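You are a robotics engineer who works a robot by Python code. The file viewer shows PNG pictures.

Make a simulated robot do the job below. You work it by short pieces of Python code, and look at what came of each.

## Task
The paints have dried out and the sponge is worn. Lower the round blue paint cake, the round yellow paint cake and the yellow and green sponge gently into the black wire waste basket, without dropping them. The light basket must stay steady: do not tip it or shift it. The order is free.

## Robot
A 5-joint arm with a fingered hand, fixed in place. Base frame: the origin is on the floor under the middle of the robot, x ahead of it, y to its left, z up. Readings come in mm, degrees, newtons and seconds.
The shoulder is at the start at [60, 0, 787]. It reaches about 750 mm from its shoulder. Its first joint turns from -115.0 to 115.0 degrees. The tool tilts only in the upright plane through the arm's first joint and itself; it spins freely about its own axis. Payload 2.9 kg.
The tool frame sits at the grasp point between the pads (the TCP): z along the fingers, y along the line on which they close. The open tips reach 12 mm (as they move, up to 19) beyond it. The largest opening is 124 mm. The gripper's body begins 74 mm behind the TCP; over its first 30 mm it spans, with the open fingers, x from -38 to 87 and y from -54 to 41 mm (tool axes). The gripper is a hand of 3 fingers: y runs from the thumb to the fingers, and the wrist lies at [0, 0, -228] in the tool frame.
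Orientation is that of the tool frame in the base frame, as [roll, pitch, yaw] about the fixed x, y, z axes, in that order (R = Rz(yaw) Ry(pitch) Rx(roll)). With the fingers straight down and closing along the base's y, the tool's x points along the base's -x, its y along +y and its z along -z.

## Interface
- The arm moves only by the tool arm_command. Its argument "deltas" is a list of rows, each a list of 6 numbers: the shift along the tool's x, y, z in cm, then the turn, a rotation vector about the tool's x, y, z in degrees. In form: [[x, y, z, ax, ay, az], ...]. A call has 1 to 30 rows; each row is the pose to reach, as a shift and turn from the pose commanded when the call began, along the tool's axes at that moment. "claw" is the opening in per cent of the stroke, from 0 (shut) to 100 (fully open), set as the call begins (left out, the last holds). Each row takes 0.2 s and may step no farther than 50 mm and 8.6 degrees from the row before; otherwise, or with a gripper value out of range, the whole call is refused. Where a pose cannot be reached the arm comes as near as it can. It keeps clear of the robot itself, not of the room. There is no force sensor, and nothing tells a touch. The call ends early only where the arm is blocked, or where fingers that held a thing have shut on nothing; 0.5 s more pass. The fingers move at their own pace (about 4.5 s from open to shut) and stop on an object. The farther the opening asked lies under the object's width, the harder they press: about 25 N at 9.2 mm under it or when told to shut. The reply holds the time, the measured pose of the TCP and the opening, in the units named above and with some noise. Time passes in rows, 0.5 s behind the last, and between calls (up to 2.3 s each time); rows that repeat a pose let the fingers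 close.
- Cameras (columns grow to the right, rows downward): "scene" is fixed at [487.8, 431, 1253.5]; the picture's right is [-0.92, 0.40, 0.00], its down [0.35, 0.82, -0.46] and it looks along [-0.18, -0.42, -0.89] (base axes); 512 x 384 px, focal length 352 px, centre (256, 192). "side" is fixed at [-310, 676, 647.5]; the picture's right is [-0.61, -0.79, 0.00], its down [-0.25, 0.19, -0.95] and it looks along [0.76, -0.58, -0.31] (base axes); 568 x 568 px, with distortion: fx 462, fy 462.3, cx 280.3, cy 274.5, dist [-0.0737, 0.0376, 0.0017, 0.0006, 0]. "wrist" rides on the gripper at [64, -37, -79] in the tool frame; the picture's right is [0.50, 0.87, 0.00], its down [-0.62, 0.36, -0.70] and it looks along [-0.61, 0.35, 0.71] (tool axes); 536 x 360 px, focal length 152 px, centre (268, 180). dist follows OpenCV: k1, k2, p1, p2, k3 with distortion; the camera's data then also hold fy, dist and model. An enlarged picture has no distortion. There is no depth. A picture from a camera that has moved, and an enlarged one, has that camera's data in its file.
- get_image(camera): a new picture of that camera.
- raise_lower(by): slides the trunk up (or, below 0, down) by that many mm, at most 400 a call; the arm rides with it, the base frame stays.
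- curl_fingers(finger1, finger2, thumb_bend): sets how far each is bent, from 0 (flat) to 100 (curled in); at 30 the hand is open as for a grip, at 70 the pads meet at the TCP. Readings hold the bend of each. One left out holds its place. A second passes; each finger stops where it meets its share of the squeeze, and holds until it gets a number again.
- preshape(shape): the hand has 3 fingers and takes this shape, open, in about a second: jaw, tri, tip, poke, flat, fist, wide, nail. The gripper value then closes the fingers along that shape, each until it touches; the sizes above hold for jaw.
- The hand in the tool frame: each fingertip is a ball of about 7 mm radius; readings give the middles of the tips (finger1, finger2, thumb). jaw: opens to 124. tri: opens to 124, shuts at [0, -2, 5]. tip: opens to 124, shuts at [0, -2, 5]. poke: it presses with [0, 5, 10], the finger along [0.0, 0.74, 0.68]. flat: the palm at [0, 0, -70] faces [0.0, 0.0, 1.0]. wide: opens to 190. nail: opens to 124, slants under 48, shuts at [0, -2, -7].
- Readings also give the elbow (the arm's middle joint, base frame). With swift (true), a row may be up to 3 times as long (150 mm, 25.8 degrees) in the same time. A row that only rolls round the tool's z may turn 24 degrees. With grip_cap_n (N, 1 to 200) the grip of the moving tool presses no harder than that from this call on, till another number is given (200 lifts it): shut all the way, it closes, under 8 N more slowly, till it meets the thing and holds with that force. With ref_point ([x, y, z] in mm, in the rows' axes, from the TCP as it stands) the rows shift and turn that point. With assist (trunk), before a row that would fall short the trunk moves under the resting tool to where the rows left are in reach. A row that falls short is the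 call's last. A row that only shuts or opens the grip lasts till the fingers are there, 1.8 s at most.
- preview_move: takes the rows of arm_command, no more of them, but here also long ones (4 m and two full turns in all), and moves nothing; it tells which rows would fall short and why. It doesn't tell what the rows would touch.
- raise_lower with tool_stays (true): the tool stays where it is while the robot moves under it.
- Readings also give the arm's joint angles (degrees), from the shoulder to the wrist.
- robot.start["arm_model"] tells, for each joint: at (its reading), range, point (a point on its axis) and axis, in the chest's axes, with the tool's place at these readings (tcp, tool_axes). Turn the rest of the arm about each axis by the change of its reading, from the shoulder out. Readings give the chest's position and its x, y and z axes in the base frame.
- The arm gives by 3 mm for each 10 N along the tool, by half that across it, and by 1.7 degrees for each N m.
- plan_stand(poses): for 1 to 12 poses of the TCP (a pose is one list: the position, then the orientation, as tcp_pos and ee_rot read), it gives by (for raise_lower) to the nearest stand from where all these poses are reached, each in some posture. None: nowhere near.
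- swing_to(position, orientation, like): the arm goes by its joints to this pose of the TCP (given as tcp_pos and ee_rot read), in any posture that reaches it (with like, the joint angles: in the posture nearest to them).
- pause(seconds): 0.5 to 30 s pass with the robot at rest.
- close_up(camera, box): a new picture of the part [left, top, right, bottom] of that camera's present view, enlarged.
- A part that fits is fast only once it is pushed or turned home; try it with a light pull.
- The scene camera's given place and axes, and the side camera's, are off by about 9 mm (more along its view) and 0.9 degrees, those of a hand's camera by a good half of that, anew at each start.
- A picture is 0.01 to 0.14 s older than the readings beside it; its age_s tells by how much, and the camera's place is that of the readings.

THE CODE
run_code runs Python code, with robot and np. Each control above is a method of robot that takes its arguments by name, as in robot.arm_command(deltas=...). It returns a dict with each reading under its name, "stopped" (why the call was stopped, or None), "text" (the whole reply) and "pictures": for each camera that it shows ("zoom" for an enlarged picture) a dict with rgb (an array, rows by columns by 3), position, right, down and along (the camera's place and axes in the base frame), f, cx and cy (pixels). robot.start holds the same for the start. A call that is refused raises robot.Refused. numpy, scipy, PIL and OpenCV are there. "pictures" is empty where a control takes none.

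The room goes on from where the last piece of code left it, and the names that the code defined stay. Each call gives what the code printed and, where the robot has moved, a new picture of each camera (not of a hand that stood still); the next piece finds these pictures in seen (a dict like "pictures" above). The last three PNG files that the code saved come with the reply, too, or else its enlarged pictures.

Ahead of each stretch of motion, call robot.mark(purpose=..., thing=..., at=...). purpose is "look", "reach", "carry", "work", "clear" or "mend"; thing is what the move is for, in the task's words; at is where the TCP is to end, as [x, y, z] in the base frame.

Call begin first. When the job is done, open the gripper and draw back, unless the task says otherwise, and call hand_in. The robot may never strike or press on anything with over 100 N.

Request:
begin()

```text
The code runs in /workdir/runs/start0.
t: 0.0
tcp_pos: [356.9, -159.5, 752.6]
ee_rot: [-180.0, 0.0, -179.9]
finger_gap: 123.9
shape: jaw
bend: [30.0, 30.0, 30.0]
fingertips: [[59.0, 33.5, 4.5], [-59.5, 33.7, 5.1], [0.0, -68.5, 4.9]]
joint angles: [28.3, 17.8, 0.0, 99.9, 0.0, 62.3, -118.4]
elbow: [168.5, -56.6, 1061.2]
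trunk travel left (down, up): [-328.0, 662.0]
chest position: [0.6, 0.9, 788.1]
chest axes: [[1.0, 0.0004, -0.0002], [-0.0004, 1.0, -0.0005], [0.0002, 0.0005, 1.0]]
at 0 s; pictures: scene, wrist, side
```

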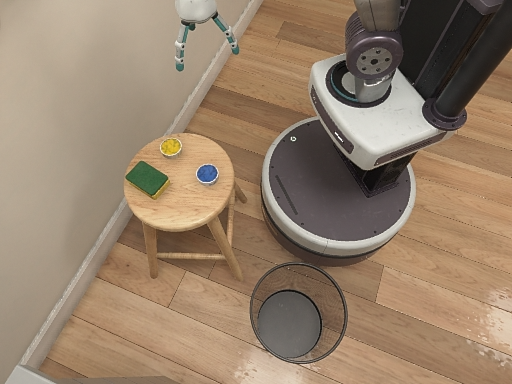

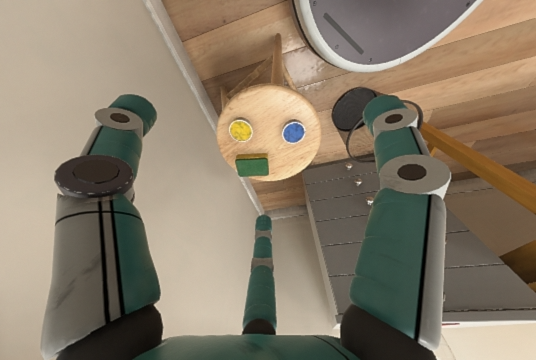

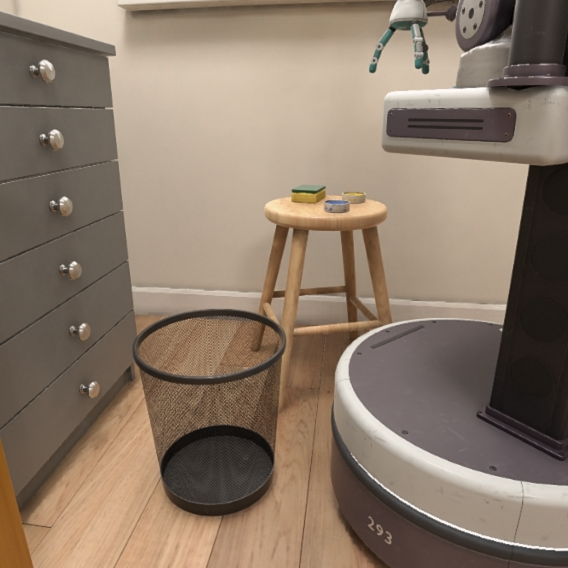

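```python
import json
print({k:v for k,v in robot.start.items() if k not in('pictures',)})
for k,p in robot.start['pictures'].items():
    print(k,{a:b for a,b in p.items() if a!='rgb'})
from PIL import Image
z1=robot.close_up(camera='scene',box=[115,120,245,218])
z2=robot.close_up(camera='side',box=[270,150,385,265])
z3=robot.close_up(camera='wrist',box=[200,90,340,185])
for z in (z1,z2,z3):
    print({a:b for a,b in z['pictures']['zoom'].items() if a!='rgb'}, z['pictures']['zoom']['rgb'].shape)
```

```text
{'stopped': None, 'text': 't: 0.0\ntcp_pos: [356.9, -159.5, 752.6]\nee_rot: [-180.0, 0.0, -179.9]\nfinger_gap: 123.9\nshape: jaw\nbend: [30.0, 30.0, 30.0]\nfingertips: [[59.0, 33.5, 4.5], [-59.5, 33.7, 5.1], [0.0, -68.5, 4.9]]\njoint angles: [28.3, 17.8, 0.0, 99.9, 0.0, 62.3, -118.4]\nelbow: [168.5, -56.6, 1061.2]\ntrunk travel left (down, up): [-328.0, 662.0]\nchest position: [0.6, 0.9, 788.1]\nchest axes: [[1.0, 0.0004, -0.0002], [-0.0004, 1.0, -0.0005], [0.0002, 0.0005, 1.0]]', 't': 0.0, 'tcp_pos': [356.9, -159.5, 752.6], 'ee_rot': [-180.0, 0.0, -179.9], 'finger_gap': 123.9, 'shape': 'jaw', 'bend': [30.0, 30.0, 30.0], 'fingertips': [[59.0, 33.5, 4.5], [-59.5, 33.7, 5.1], [0.0, -68.5, 4.9]], 'joint angles': [28.3, 17.8, 0.0, 99.9, 0.0, 62.3, -118.4], 'elbow': [168.5, -56.6, 1061.2], 'trunk travel left (down, up)': [-328.0, 662.0], 'chest position': [0.6, 0.9, 788.1], 'chest axes': [[1.0, 0.0004, -0.0002], [-0.0004, 1.0, -0.0005], [0.0002, 0.0005, 1.0]], 'arm_model': {'at': [28.35, 17.81, 0.0, 99.9, 0.0, 62.3, -118.37], 'range': [[-112.0, 112.0], [-18.0, 155.0], [0.0, 0.0], [2.0, 147.0], [0.0, 0.0], [-115.0, 115.0], [-172.0, 172.0]], 'point': [[59.8, -0.4, -99.9], [59.8, -0.4, 0.1], [83.5, -13.2, 84.0], [166.5, -58.1, 269.8], [236.3, -95.8, 265.3], [356.2, -160.4,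 193.8], [356.2, -160.4, 123.8]], 'axis': [[0.0002, 0.0005, -1.0], [0.4748, 0.8801, 0.0006], [0.0, 0.0, 0.0], [0.4748, 0.8801, 0.0006], [0.0, 0.0, 0.0], [0.4748, 0.8801, 0.0006], [0.0002, 0.0005, -1.0]], 'slides': [False, False, False, False, False, False, False], 'tcp': [356.3, -160.3, -34.4], 'tool_axes': [[-1.0, -0.0003, -0.0002], [-0.0003, 1.0, 0.0005], [0.0002, 0.0005, -1.0]]}}
scene {'position': array([ 487.8,  431. , 1253.5]), 'right': array([-0.9185,  0.3955,  0.    ]), 'down': array([ 0.3522,  0.8178, -0.4551]), 'along': array([-0.18  , -0.418 , -0.8904]), 'f': 351.6, 'cx': 256.0, 'cy': 192.0, 'age_s': 0.059}
wrist {'position': array([ 293.8, -196.8,  830.8]), 'right': array([-0.4996,  0.8663, -0.0009]), 'down': array([0.6173, 0.3567, 0.7013]), 'along': array([ 0.6078,  0.3498, -0.7129]), 'f': 151.5, 'cx': 268.0, 'cy': 180.0, 'age_s': 0.037}
side {'position': array([-310. ,  676. ,  647.5]), 'right': array([-0.6067, -0.7949,  0.    ]), 'down': array([-0.2481,  0.1894, -0.95  ]), 'along': array([ 0.7552, -0.5764, -0.3121]), 'f': 462.0, 'cx': 280.3, 'cy': 274.5, 'fy': 462.3, 'dist': array([-0.0737,  0.0376,  0.0017,  0.0006,  0.    ]), 'model': 'radial', 'age_s': 0.06}
{'position': array([ 487.8,  431. , 1253.5]), 'right': array([-0.9185,  0.3955,  0.    ]), 'down': array([ 0.3522,  0.8178, -0.4551]), 'along': array([-0.18  , -0.418 , -0.8904]), 'f': 1377.5, 'cx': 553.8, 'cy': 282.1, 'age_s': 0.059} (384, 512, 3)
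{'position': array([-310. ,  676. ,  647.5]), 'right': array([-0.6067, -0.7949,  0.    ]), 'down': array([-0.2481,  0.1894, -0.95  ]), 'along': array([ 0.7552, -0.5764, -0.3121]), 'f': 2259.2, 'cx': 51.0, 'cy': 614.4, 'age_s': 0.06} (568, 568, 3)
{'position': array([ 293.8, -196.8,  830.8]), 'right': array([-0.4996,  0.8663, -0.0009]), 'down': array([0.6173, 0.3567, 0.7013]), 'along': array([ 0.6078,  0.3498, -0.7129]), 'f': 574.0, 'cx': 260.4, 'cy': 341.1, 'age_s': 0.037} (360, 536, 3)
at 0 s; pictures: 002_zoom.png, 003_zoom.png, 004_zoom.png
```

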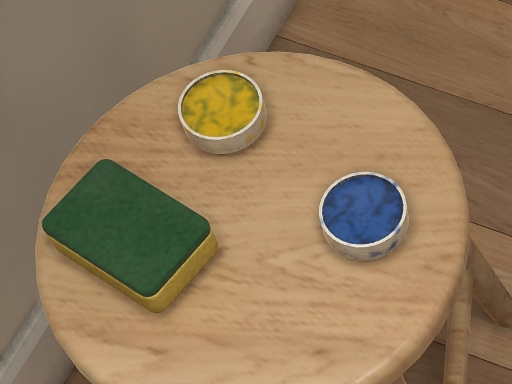

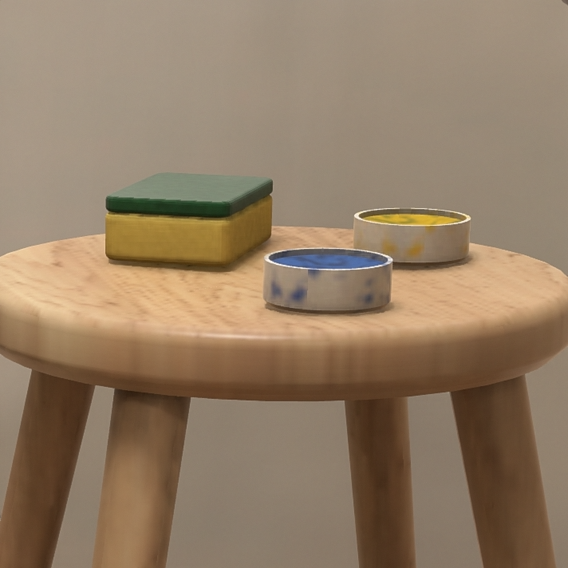

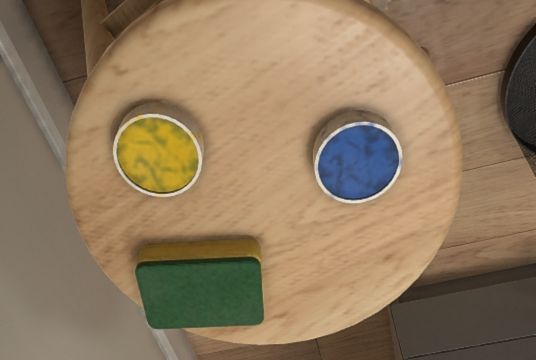

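```python
import cv2
from scipy.spatial.transform import Rotation as Rot
from scipy.optimize import least_squares
np.set_printoptions(precision=1,suppress=True,linewidth=150)
Zs,Zd,Zw=[z['pictures']['zoom'] for z in (z1,z2,z3)]
def ray(p,u,v):
    x=(u-p['cx'])/p['f']; y=(v-p['cy'])/p.get('fy',p['f'])
    if 'dist' in p:
        xy=cv2.undistortPoints(np.array([[[x,y]]],float),np.eye(3),np.array(p['dist'],float))[0,0]; x,y=xy
    d=x*np.array(p['right'])+y*np.array(p['down'])+np.array(p['along'])
    return np.array(p['position'],float),d/np.linalg.norm(d)
def proj(p,X):
    X=np.atleast_2d(X)-np.array(p['position'])
    c=np.stack([X@np.array(p['right']),X@np.array(p['down']),X@np.array(p['along'])],1)
    x=c[:,0]/c[:,2];y=c[:,1]/c[:,2]
    if 'dist' in p:
        k1,k2,p1,p2,k3=p['dist'];r2=x*x+y*y;k=1+k1*r2+k2*r2**2+k3*r2**3
        x,y=x*k+2*p1*x*y+p2*(r2+2*x*x),y*k+p1*(r2+2*y*y)+2*p2*x*y
    return np.stack([x*p['f']+p['cx'],y*p.get('fy',p['f'])+p['cy']],1)
def tri(*obs):
    A=np.zeros((3,3));b=np.zeros(3);rs=[]
    for p,u,v in obs:
        o,d=ray(p,u,v);M=np.eye(3)-np.outer(d,d);A+=M;b+=M@o;rs.append((o,M))
    X=np.linalg.solve(A,b)
    return X,np.array([np.linalg.norm(M@(X-o)) for o,M in rs])
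def onz(p,u,v,z):
    o,d=ray(p,u,v);return o+d*(z-o[2])/d[2]
print('blue',tri((Zs,363,209),(Zd,329,259),(Zw,358,162)))
print('yel',tri((Zs,220.5,104),(Zd,412.5,216.5),(Zw,157.5,154)))
print('blue',tri((Zs,363,209),(Zd,329,259)))
print('yel',tri((Zs,220.5,104),(Zd,412.5,216.5)))
print('sp',tri((Zs,127,228),(Zd,190,189),(Zw,201,295)))
z4=robot.close_up(camera='scene',box=[225,255,375,368])
z5=robot.close_up(camera='side',box=[100,295,325,520])
z6=robot.close_up(camera='scene',box=[150,0,270,90])
```

```text
blue (array([422.8, -41.9, 474.6]), array([7.5, 7.1, 7.1]))
yel (array([ 484.1, -159.6,  476. ]), array([9.2, 7.5, 8.1]))
blue (array([421.3, -33.8, 480.7]), array([4.5, 4.5]))
yel (array([ 481.7, -148.8,  482.3]), array([5.2, 5.2]))
sp (array([569.1, -84.5, 486.2]), array([10. ,  8. ,  8.2]))
at 0 s; pictures: 005_zoom.png, 006_zoom.png, 007_zoom.png
```

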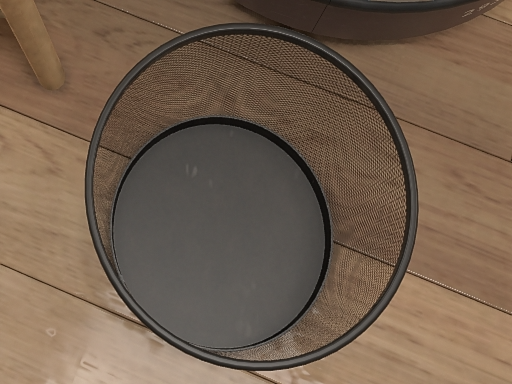

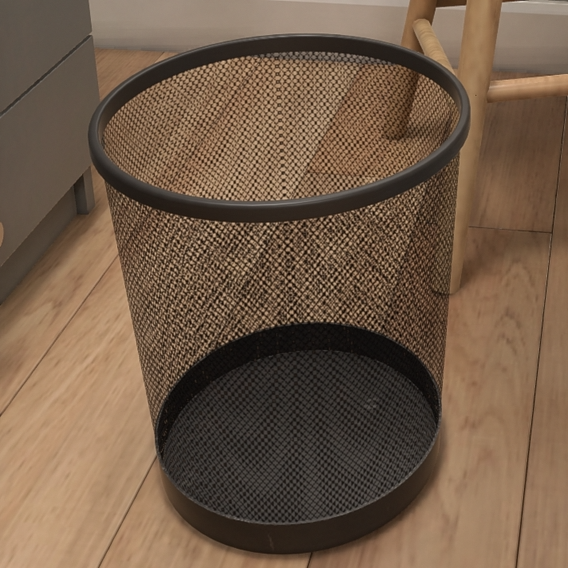

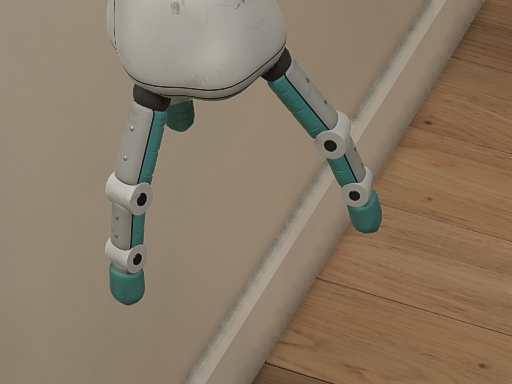

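```python
z7=robot.close_up(camera='side',box=[350,0,445,95])
Zb1,Zb2,Zh1,Zh2=[z['pictures']['zoom'] for z in (z4,z5,z6,z7)]
def Rof(r): return Rot.from_euler('xyz',r['ee_rot'],degrees=True).as_matrix()
def tips(r): return np.array(r['tcp_pos'])+np.array(r['fingertips'])@Rof(r).T
T=tips(robot.start);print(T)
print(proj(Zh1,T),proj(Zh2,T),proj(robot.start['pictures']['wrist'],T))
def show(p,pts=None,name='a.png',s=2,lines=None,crop=None):
    im=cv2.resize(np.ascontiguousarray(p['rgb']),None,fx=s,fy=s,interpolation=cv2.INTER_CUBIC)
    if pts is not None:
        for u,v in proj(p,pts): cv2.circle(im,(int(round(u*s)),int(round(v*s))),2,(255,0,0),-1)
    if lines is not None:
        for L in lines:
            cv2.polylines(im,[np.round(proj(p,L)*s).astype(np.int32)],False,(255,0,255),1,cv2.LINE_AA)
    Image.fromarray(im).save(name)
show(Zh1,T,'a.png');show(Zh2,T,'b.png');show(robot.start['pictures']['wrist'],T,'c.png')
```

```text
[[ 297.8 -126.1  748.1]
 [ 416.3 -125.7  747.5]
 [ 357.  -228.   747.7]]
[[356.4 207.3]
 [119.3 280.2]
 [171.  109. ]] [[393.4 428. ]
 [130.6 457.9]
 [429.5 461.3]] [[372.3 126.7]
 [268.4 220.6]
 [165.8 126.9]]
at 0 s; pictures: a.png, b.png, c.png
```

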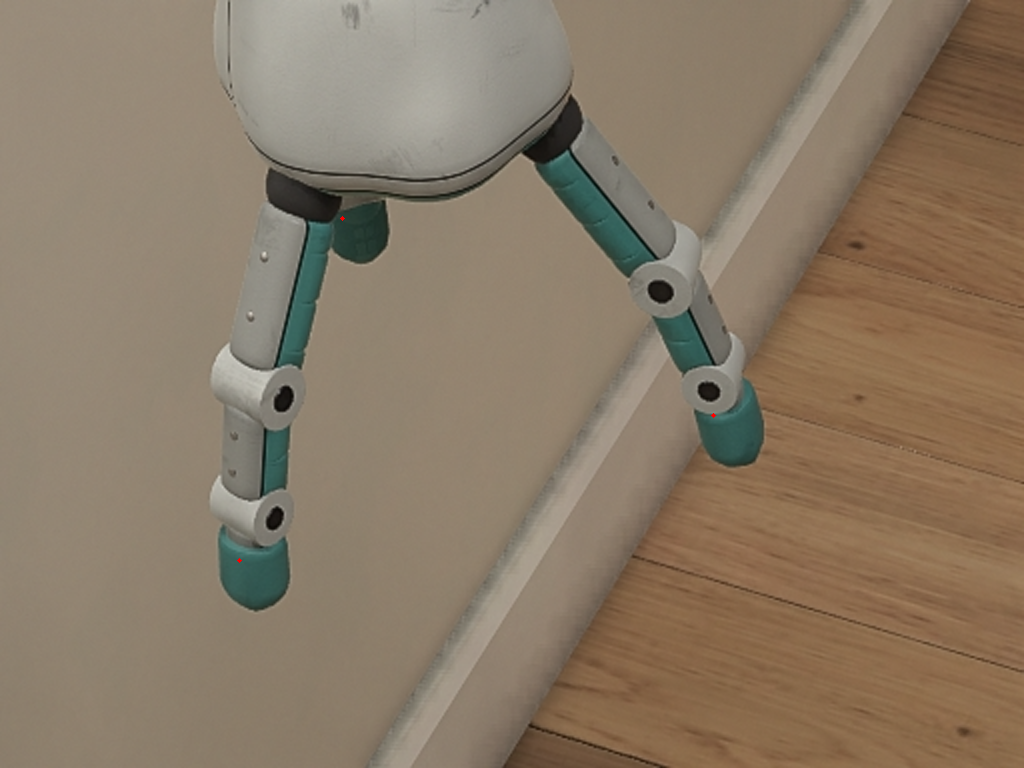

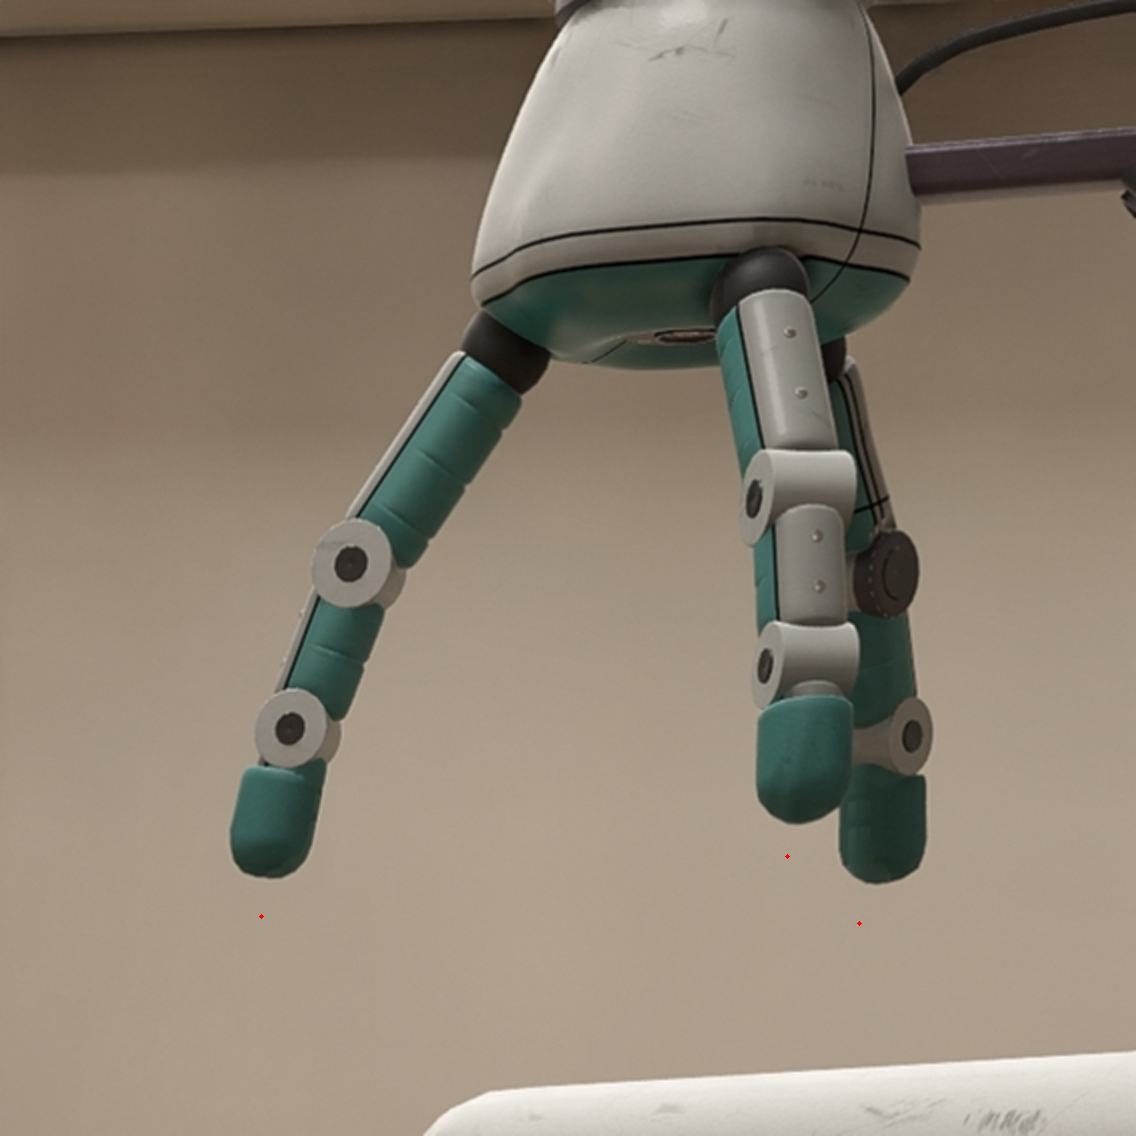

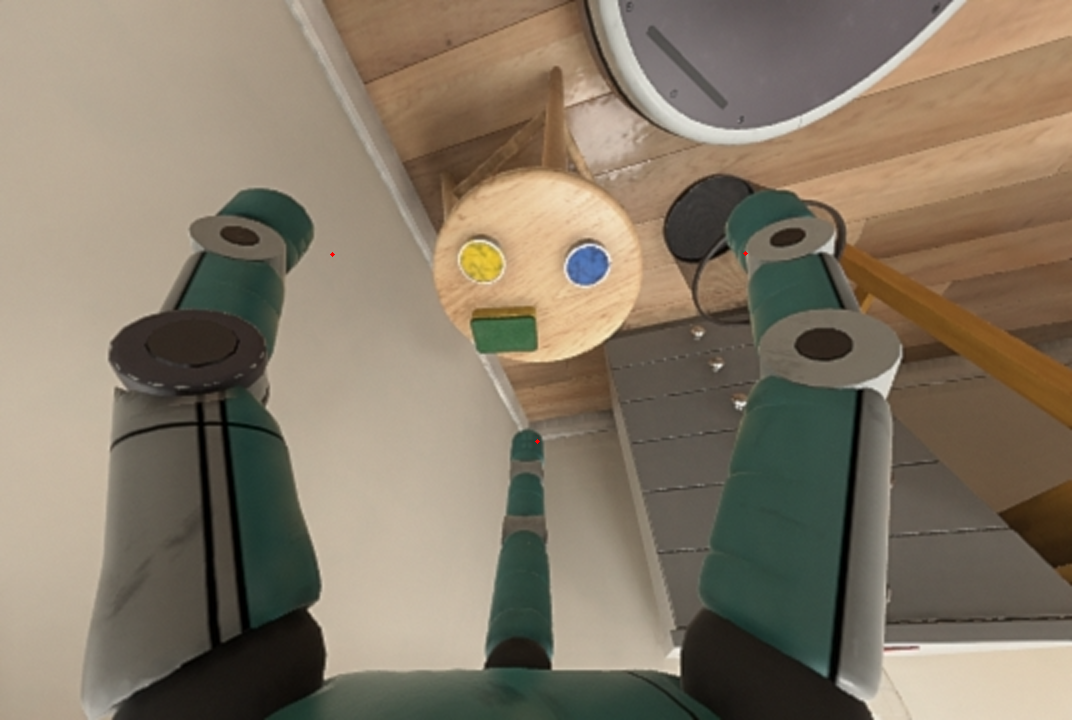

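```python
def grid(p,name,s=2,box=None,step=20):
    im=np.ascontiguousarray(p['rgb'])
    l,t,r,b=box or (0,0,im.shape[1],im.shape[0])
    im=cv2.resize(im[t:b,l:r],None,fx=s,fy=s,interpolation=cv2.INTER_CUBIC)
    Image.fromarray(im).save(name)
grid(Zs,'a.png');grid(Zd,'b.png');grid(Zw,'c.png')
```

```text
at 0 s; pictures: a.png, b.png, c.png
```

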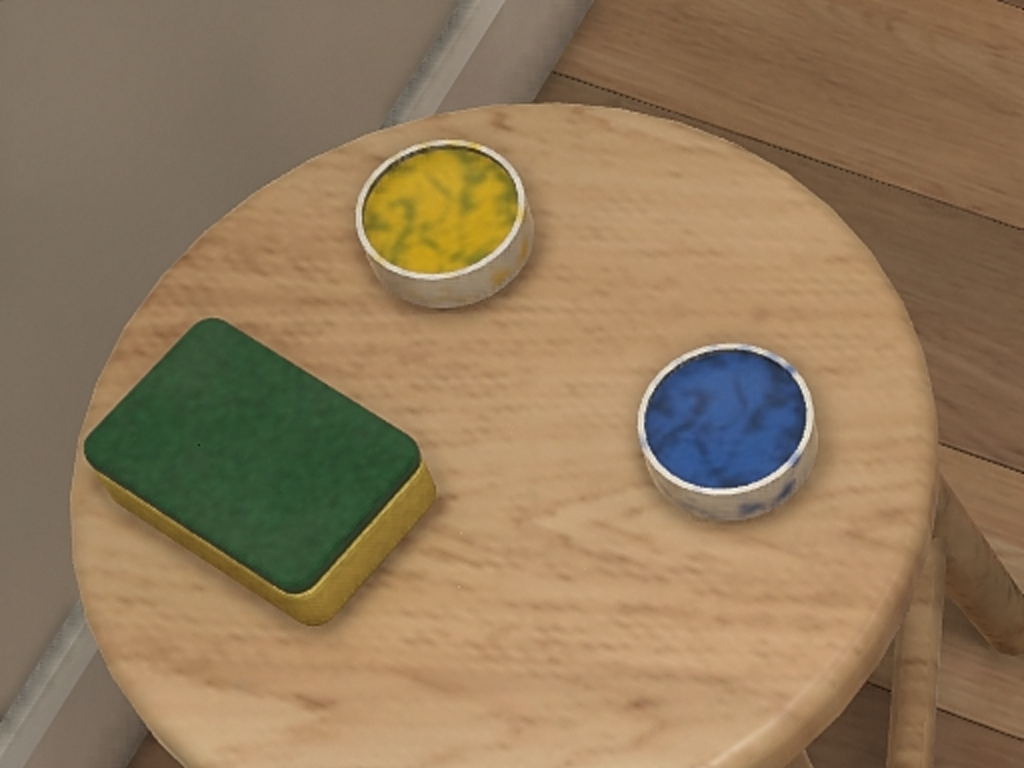

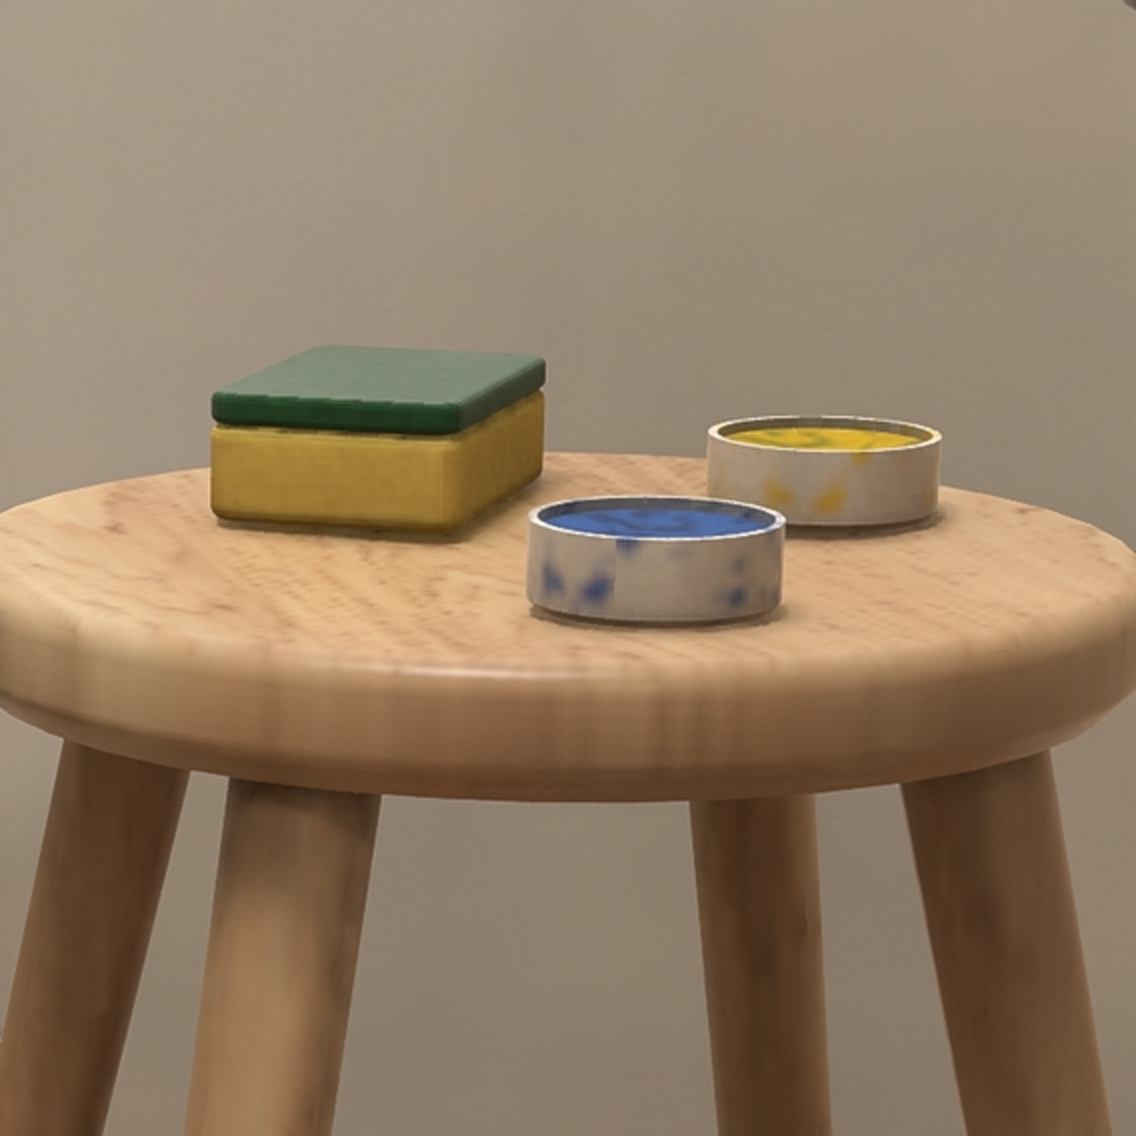

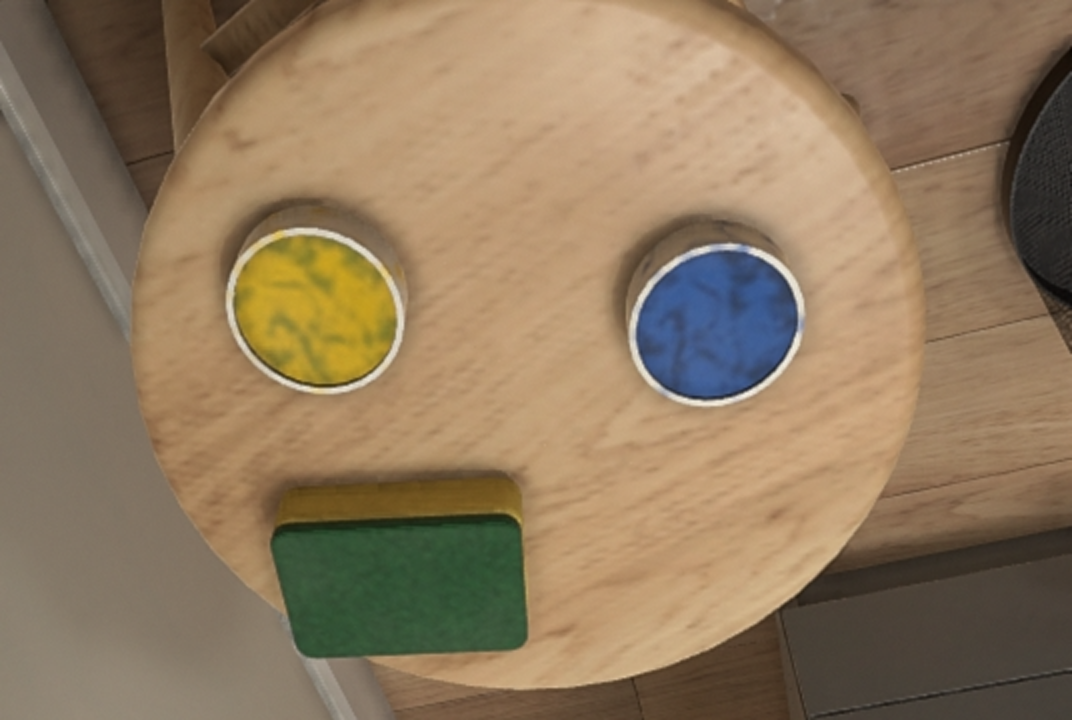

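```python
grid(Zb1,'d.png');grid(Zb2,'e.png')
```

```text
at 0 s; pictures: d.png, e.png
```

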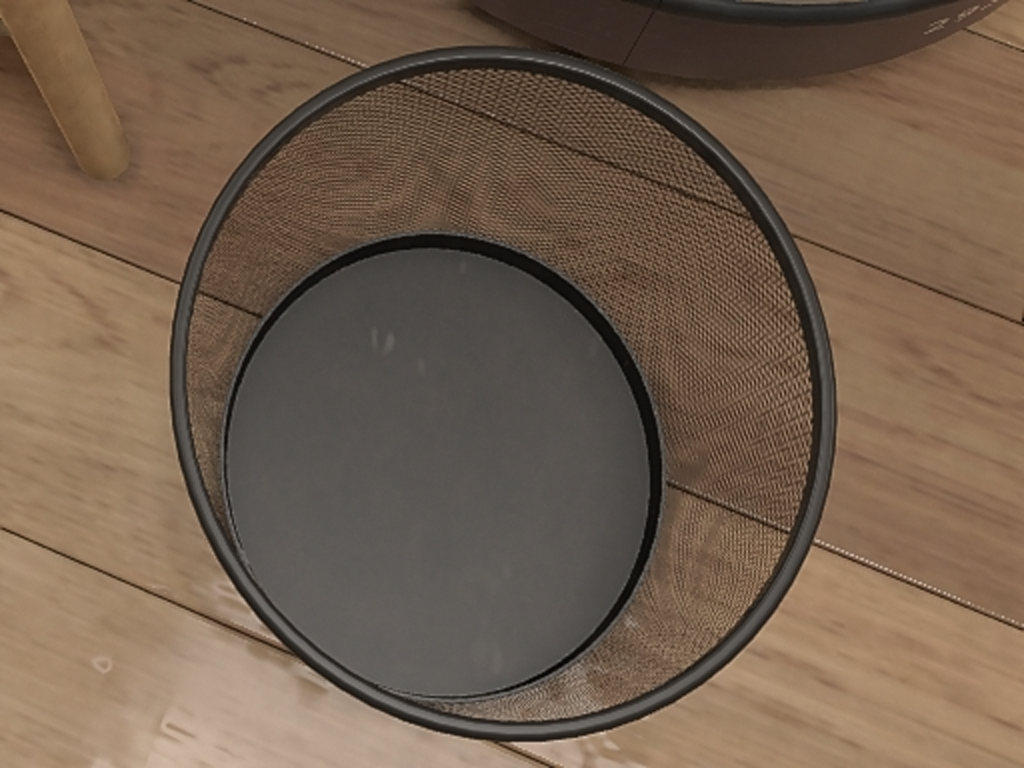

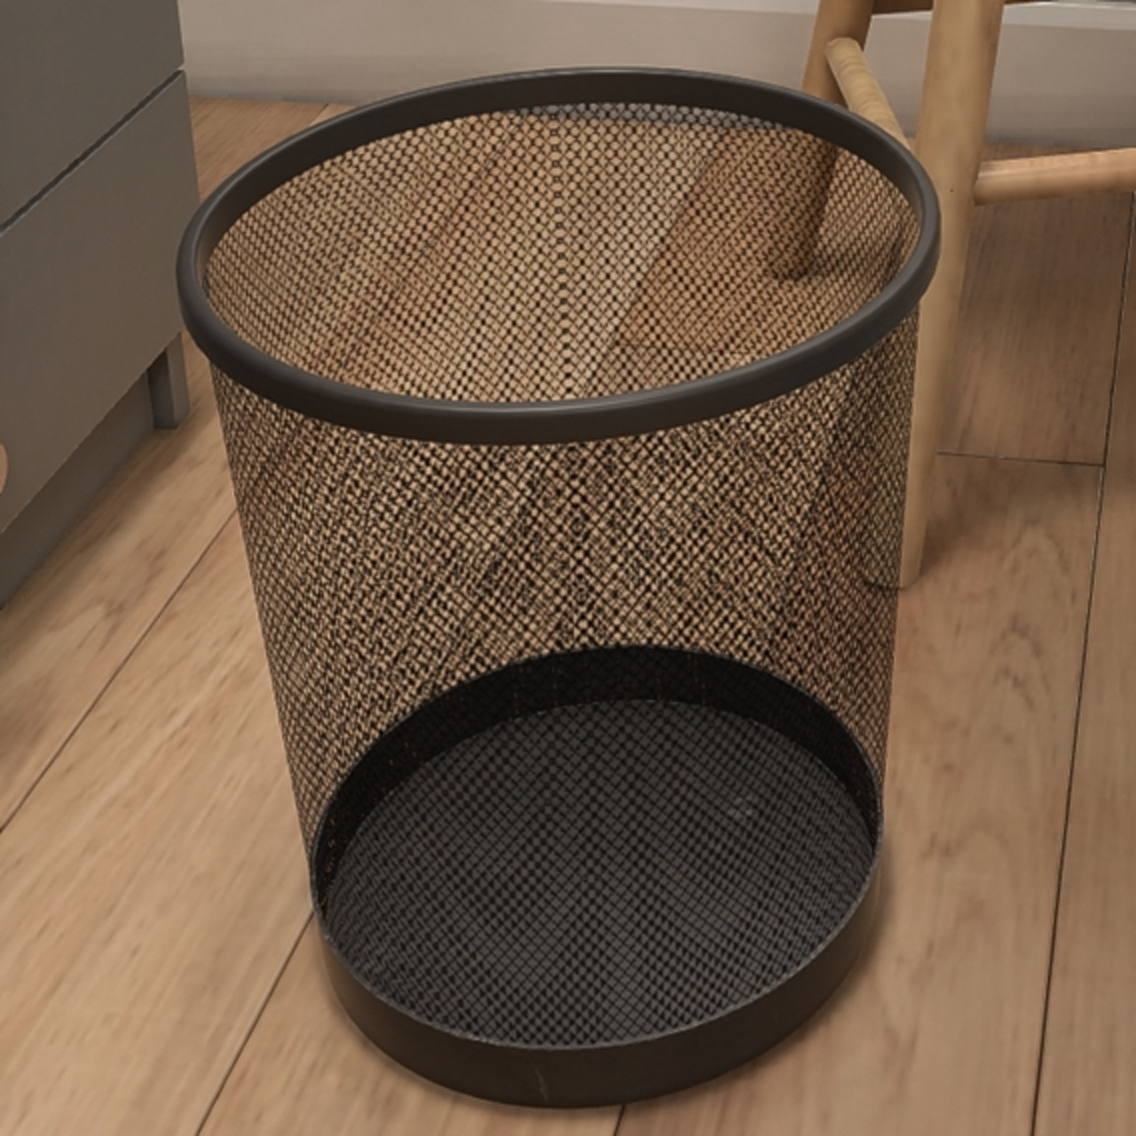

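```python
def corr(p,e):
    q=dict(p);C=np.stack([p['right'],p['down'],p['along']],1)
    q['position']=np.array(p['position'])+C@e[:3]
    C2=C@Rot.from_rotvec(np.radians(e[3:6])).as_matrix()
    q['right'],q['down'],q['along']=C2.T
    return q
W0=robot.start['pictures']['wrist']
# known 3D points: (cam,pic,X,u,v,sigma mm)
known=[('scene',Zh1,T[0],735/2,438/2,1),('scene',Zh1,T[1],256/2,578/2,1),('scene',Zh1,T[2],361/2,237/2,1),
('side',Zh2,T[0],802/2,778/2,1),('side',Zh2,T[1],272/2,836/2,1),('side',Zh2,T[2],882/2,842/2,1),
('wrist',W0,T[0],760/2,224/2,1.5),('wrist',W0,T[1],527/2,444/2,1.5),('wrist',W0,T[2],280/2,222/2,1.5)]
free={'blue':[('scene',Zs,726.5/2,419.5/2),('side',Zd,656.5/2,518/2),('wrist',Zw,716.5/2,324.5/2+1.5)],
'yel':[('scene',Zs,441/2,210/2),('side',Zd,825/2,434/2),('wrist',Zw,315.5/2,310.5/2+1.5)],
'spot':[('scene',Zb1,383/2,342/2),('side',Zb2,742/2,808/2)]}
circ={'rim':[('scene',Zb1,[(178,370),(480,57),(825,410),(530,731),(250,165),(700,138),(740,637),(280,625)]),('side',Zb2,[(191,275),(600,86),(930,230),(520,422),(300,389),(800,367),(350,129),(800,112)])],
'band':[('scene',Zb1,[(222,450),(430,232),(664,470),(445,702)]),('side',Zb2,[(312,870),(630,646),(882,830),(570,1047)])],
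'foot':[('side',Zb2,[(560,1107),(400,1062),(780,1045)])],
'in':[('side',Zb2,[(630,699)]),('scene',Zb1,[(430,249),(650,470)])]}
cams=['scene','side','wrist']
def unpack(x):
    E={c:x[6*i:6*i+6] for i,c in enumerate(cams)}
    P={k:x[26+3*i:29+3*i] for i,k in enumerate(free)}
    return E,x[18:26],P
def perp(p,u,v,X):
    o,d=ray(p,u,v);w=X-o;return w-d*(w@d)
def res(x):
    E,B,P=unpack(x);r=[]
    for c in cams:
        k=0.6 if c=='wrist' else 1
        r+=list(E[c]/(k*np.array([5,5,9,.55,.55,.55])))
    for c,p,X,u,v,s in known: r+=list(perp(corr(p,E[c]),u,v,X)/s)
    for k,o in free.items():
        for c,p,u,v in o: r+=list(perp(corr(p,E[c]),u,v,P[k])/(1.5 if k=='spot' else .7))
    bx,by,rr,rz,br,bz,fr,iz=B
    for k,(R_,z_) in dict(rim=(rr,rz),band=(br,bz),foot=(fr,0),**{'in':(fr-2,iz)}).items():
        for c,p,pts in circ[k]:
            for u,v in pts:
                X=onz(corr(p,E[c]),u/2,v/2,z_);r.append((np.hypot(X[0]-bx,X[1]-by)-R_)/1.)
    r.append((fr-(br-(rr-br)/(rz-bz)*bz))/1.)
    r.append((P['spot'][2]-iz)/1.)
    return np.array(r)
x0=np.r_[np.zeros(18),290,330,125,290,105,30,102,4,422,-40,475,484,-158,475,300,280,4]
def fit():
    global sol,E,B,P,x0
    sol=least_squares(res,x0);E,B,P=unpack(sol.x);x0=sol.x
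    sd=np.sqrt(np.diag(np.linalg.inv(sol.jac.T@sol.jac)))
    print('cost',sol.cost,len(sol.fun));print({k:np.round(v,2).tolist() for k,v in E.items()});print(B,sd[18:26]);print(P,sd[26:])
fit();print(sol.fun)
```

```text
cost 13.591960882263926 101
{'scene': [-5.44, -0.87, -1.44, 0.21, 0.08, 0.02], 'side': [5.02, 3.84, 3.42, -0.44, -0.3, -0.1], 'wrist': [3.95, 2.7, 11.53, 0.26, 0.01, -0.09]}
[329.5 336.1 125.9 281.4 107.5  28.6 105.7   4.5] [2.1 2.3 0.4 1.  0.4 1.2 0.8 1.8]
{'blue': array([425.5, -41.9, 469.2]), 'yel': array([ 487.5, -159. ,  469.8]), 'spot': array([329.8, 272.8,   4.2])} [0.9 1.2 1.  1.  1.1 1.  2.4 2.6 1.9]
[-1.1 -0.2 -0.2  0.4  0.1  0.   1.   0.8  0.4 -0.8 -0.6 -0.2  1.3  0.9  2.1  0.8  0.  -0.3  0.5 -0.9  0.8 -0.8  0.3 -0.2 -0.   0.  -0.1 -0.1 -0.1
  0.4 -0.3 -0.4 -0.5  0.5  0.3 -0.7  0.4  0.4  0.3 -0.3  0.4 -0.1  0.6  0.7  0.1  0.   0.2 -0.1  0.1  0.   0.2 -0.1 -0.2 -0.1  0.   0.  -0.   0.1
  0.1  0.1 -0.1 -0.1 -0.1 -0.4 -0.   0.1  0.4  0.   0.4 -0.1  0.   0.4  0.1  0.6  0.8  0.7 -0.5  0.1 -0.9 -0.5 -0.7 -0.3  0.2  1.1 -1.   0.  -0.2
 -0.9  0.2 -0.   0.2  0.3  0.1 -0.6 -0.5  0.9  0.2  0.1  0.1  0.3 -0.3]
at 0 s; pictures: none, as the robot has not moved
```

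```python
cs,cd,cw=corr(Zs,E['scene']),corr(Zd,E['side']),corr(Zw,E['wrist'])
for u,v in [(638,425),(733,344),(815,413),(720,495)]: print(np.linalg.norm(onz(cs,u/2,v/2,469.4)-P['blue']))
def circle(c,r,z,n=60):
    a=np.linspace(0,2*np.pi,n);return np.stack([c[0]+r*np.cos(a),c[1]+r*np.sin(a),0*a+z],1)
# sponge
from scipy import ndimage as ni
def greenmask(p):
    a=p['rgb'].astype(int);m=(a[...,1]>a[...,0]+8)&(a[...,1]>a[...,2]+3)
    l,n=ni.label(m);s=ni.sum(m,l,range(1,n+1));return ni.binary_fill_holes(l==1+np.argmax(s))
for z in (474,477,480):
  for c in (cs,cw):
    m=greenmask(c);ct=max(cv2.findContours(m.astype(np.uint8),0,1)[0],key=len)[:,0]+.5
    X=np.array([onz(c,u,v,z) for u,v in ct]);print(z,cv2.minAreaRect(X[:,:2].astype(np.float32)))
L=[circle(P[k],27.7,z) for k in('blue','yel') for z in (469.5,450)]
show(cd,name='a.png',lines=L)
z8=robot.close_up(camera='side',box=[360,0,490,130])
z9=robot.close_up(camera='scene',box=[140,0,440,225])
```

```text
29.118550197215388
29.297329760870042
29.14979642133855
28.30955955728802
474 ((571.8496704101562, -89.07548522949219), (64.73286437988281, 96.49153900146484), 33.194149017333984)
474 ((576.5164794921875, -83.46202087402344), (67.11576843261719, 96.10292053222656), 33.634742736816406)
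477 ((571.5458984375, -87.0869140625), (64.48430633544922, 96.12101745605469), 33.194156646728516)
477 ((574.15380859375, -84.36019897460938), (66.5412826538086, 95.28026580810547), 33.63468933105469)
480 ((571.2420043945312, -85.09829711914062), (64.23568725585938, 95.75044250488281), 33.19416427612305)
480 ((571.7910766601562, -85.25834655761719), (65.96675872802734, 94.45761108398438), 33.63471984863281)
at 0 s; pictures: a.png
```

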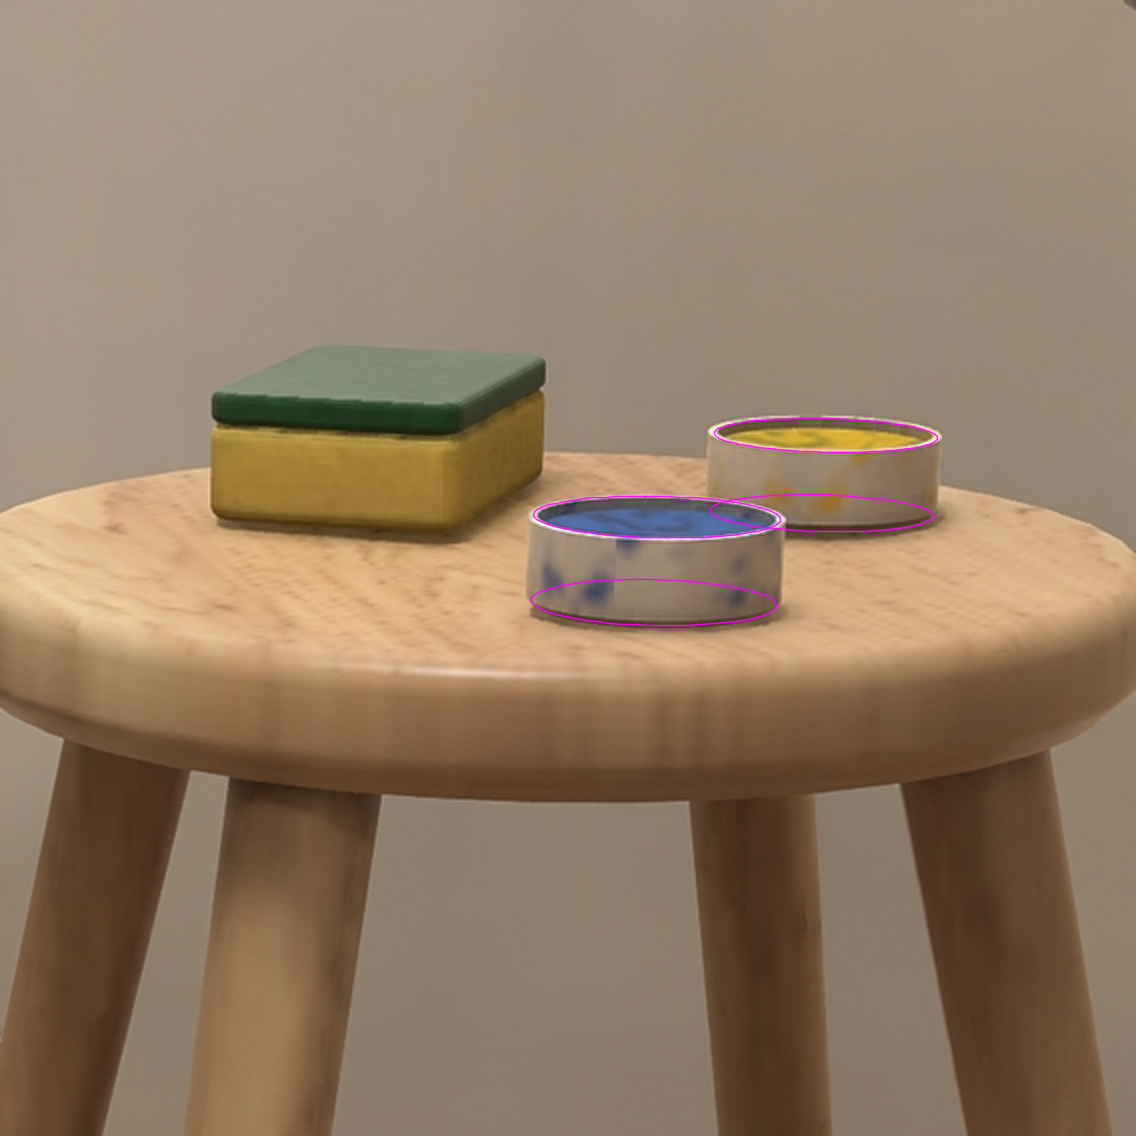

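```python
grid(z8['pictures']['zoom'],'a.png');grid(z9['pictures']['zoom'],'b.png')
def pose(x,y,z,yaw): return [x,y,z,180,0,yaw]
for ps in ([pose(425,-42,464,180),pose(487,-159,464,180),pose(571,-85,468,120)],[pose(330,336,18,180)],[pose(330,336,18,180),pose(425,-42,520,180),pose(487,-159,520,180),pose(571,-85,500,120)],[pose(330,336,18,180),pose(425,-42,520,180)]):
    print(robot.plan_stand(poses=ps)['text'])
```

```text
by: None
by: -300.0
by: None
by: -300.0
at 0 s; pictures: scene, wrist, side, a.png, b.png
```

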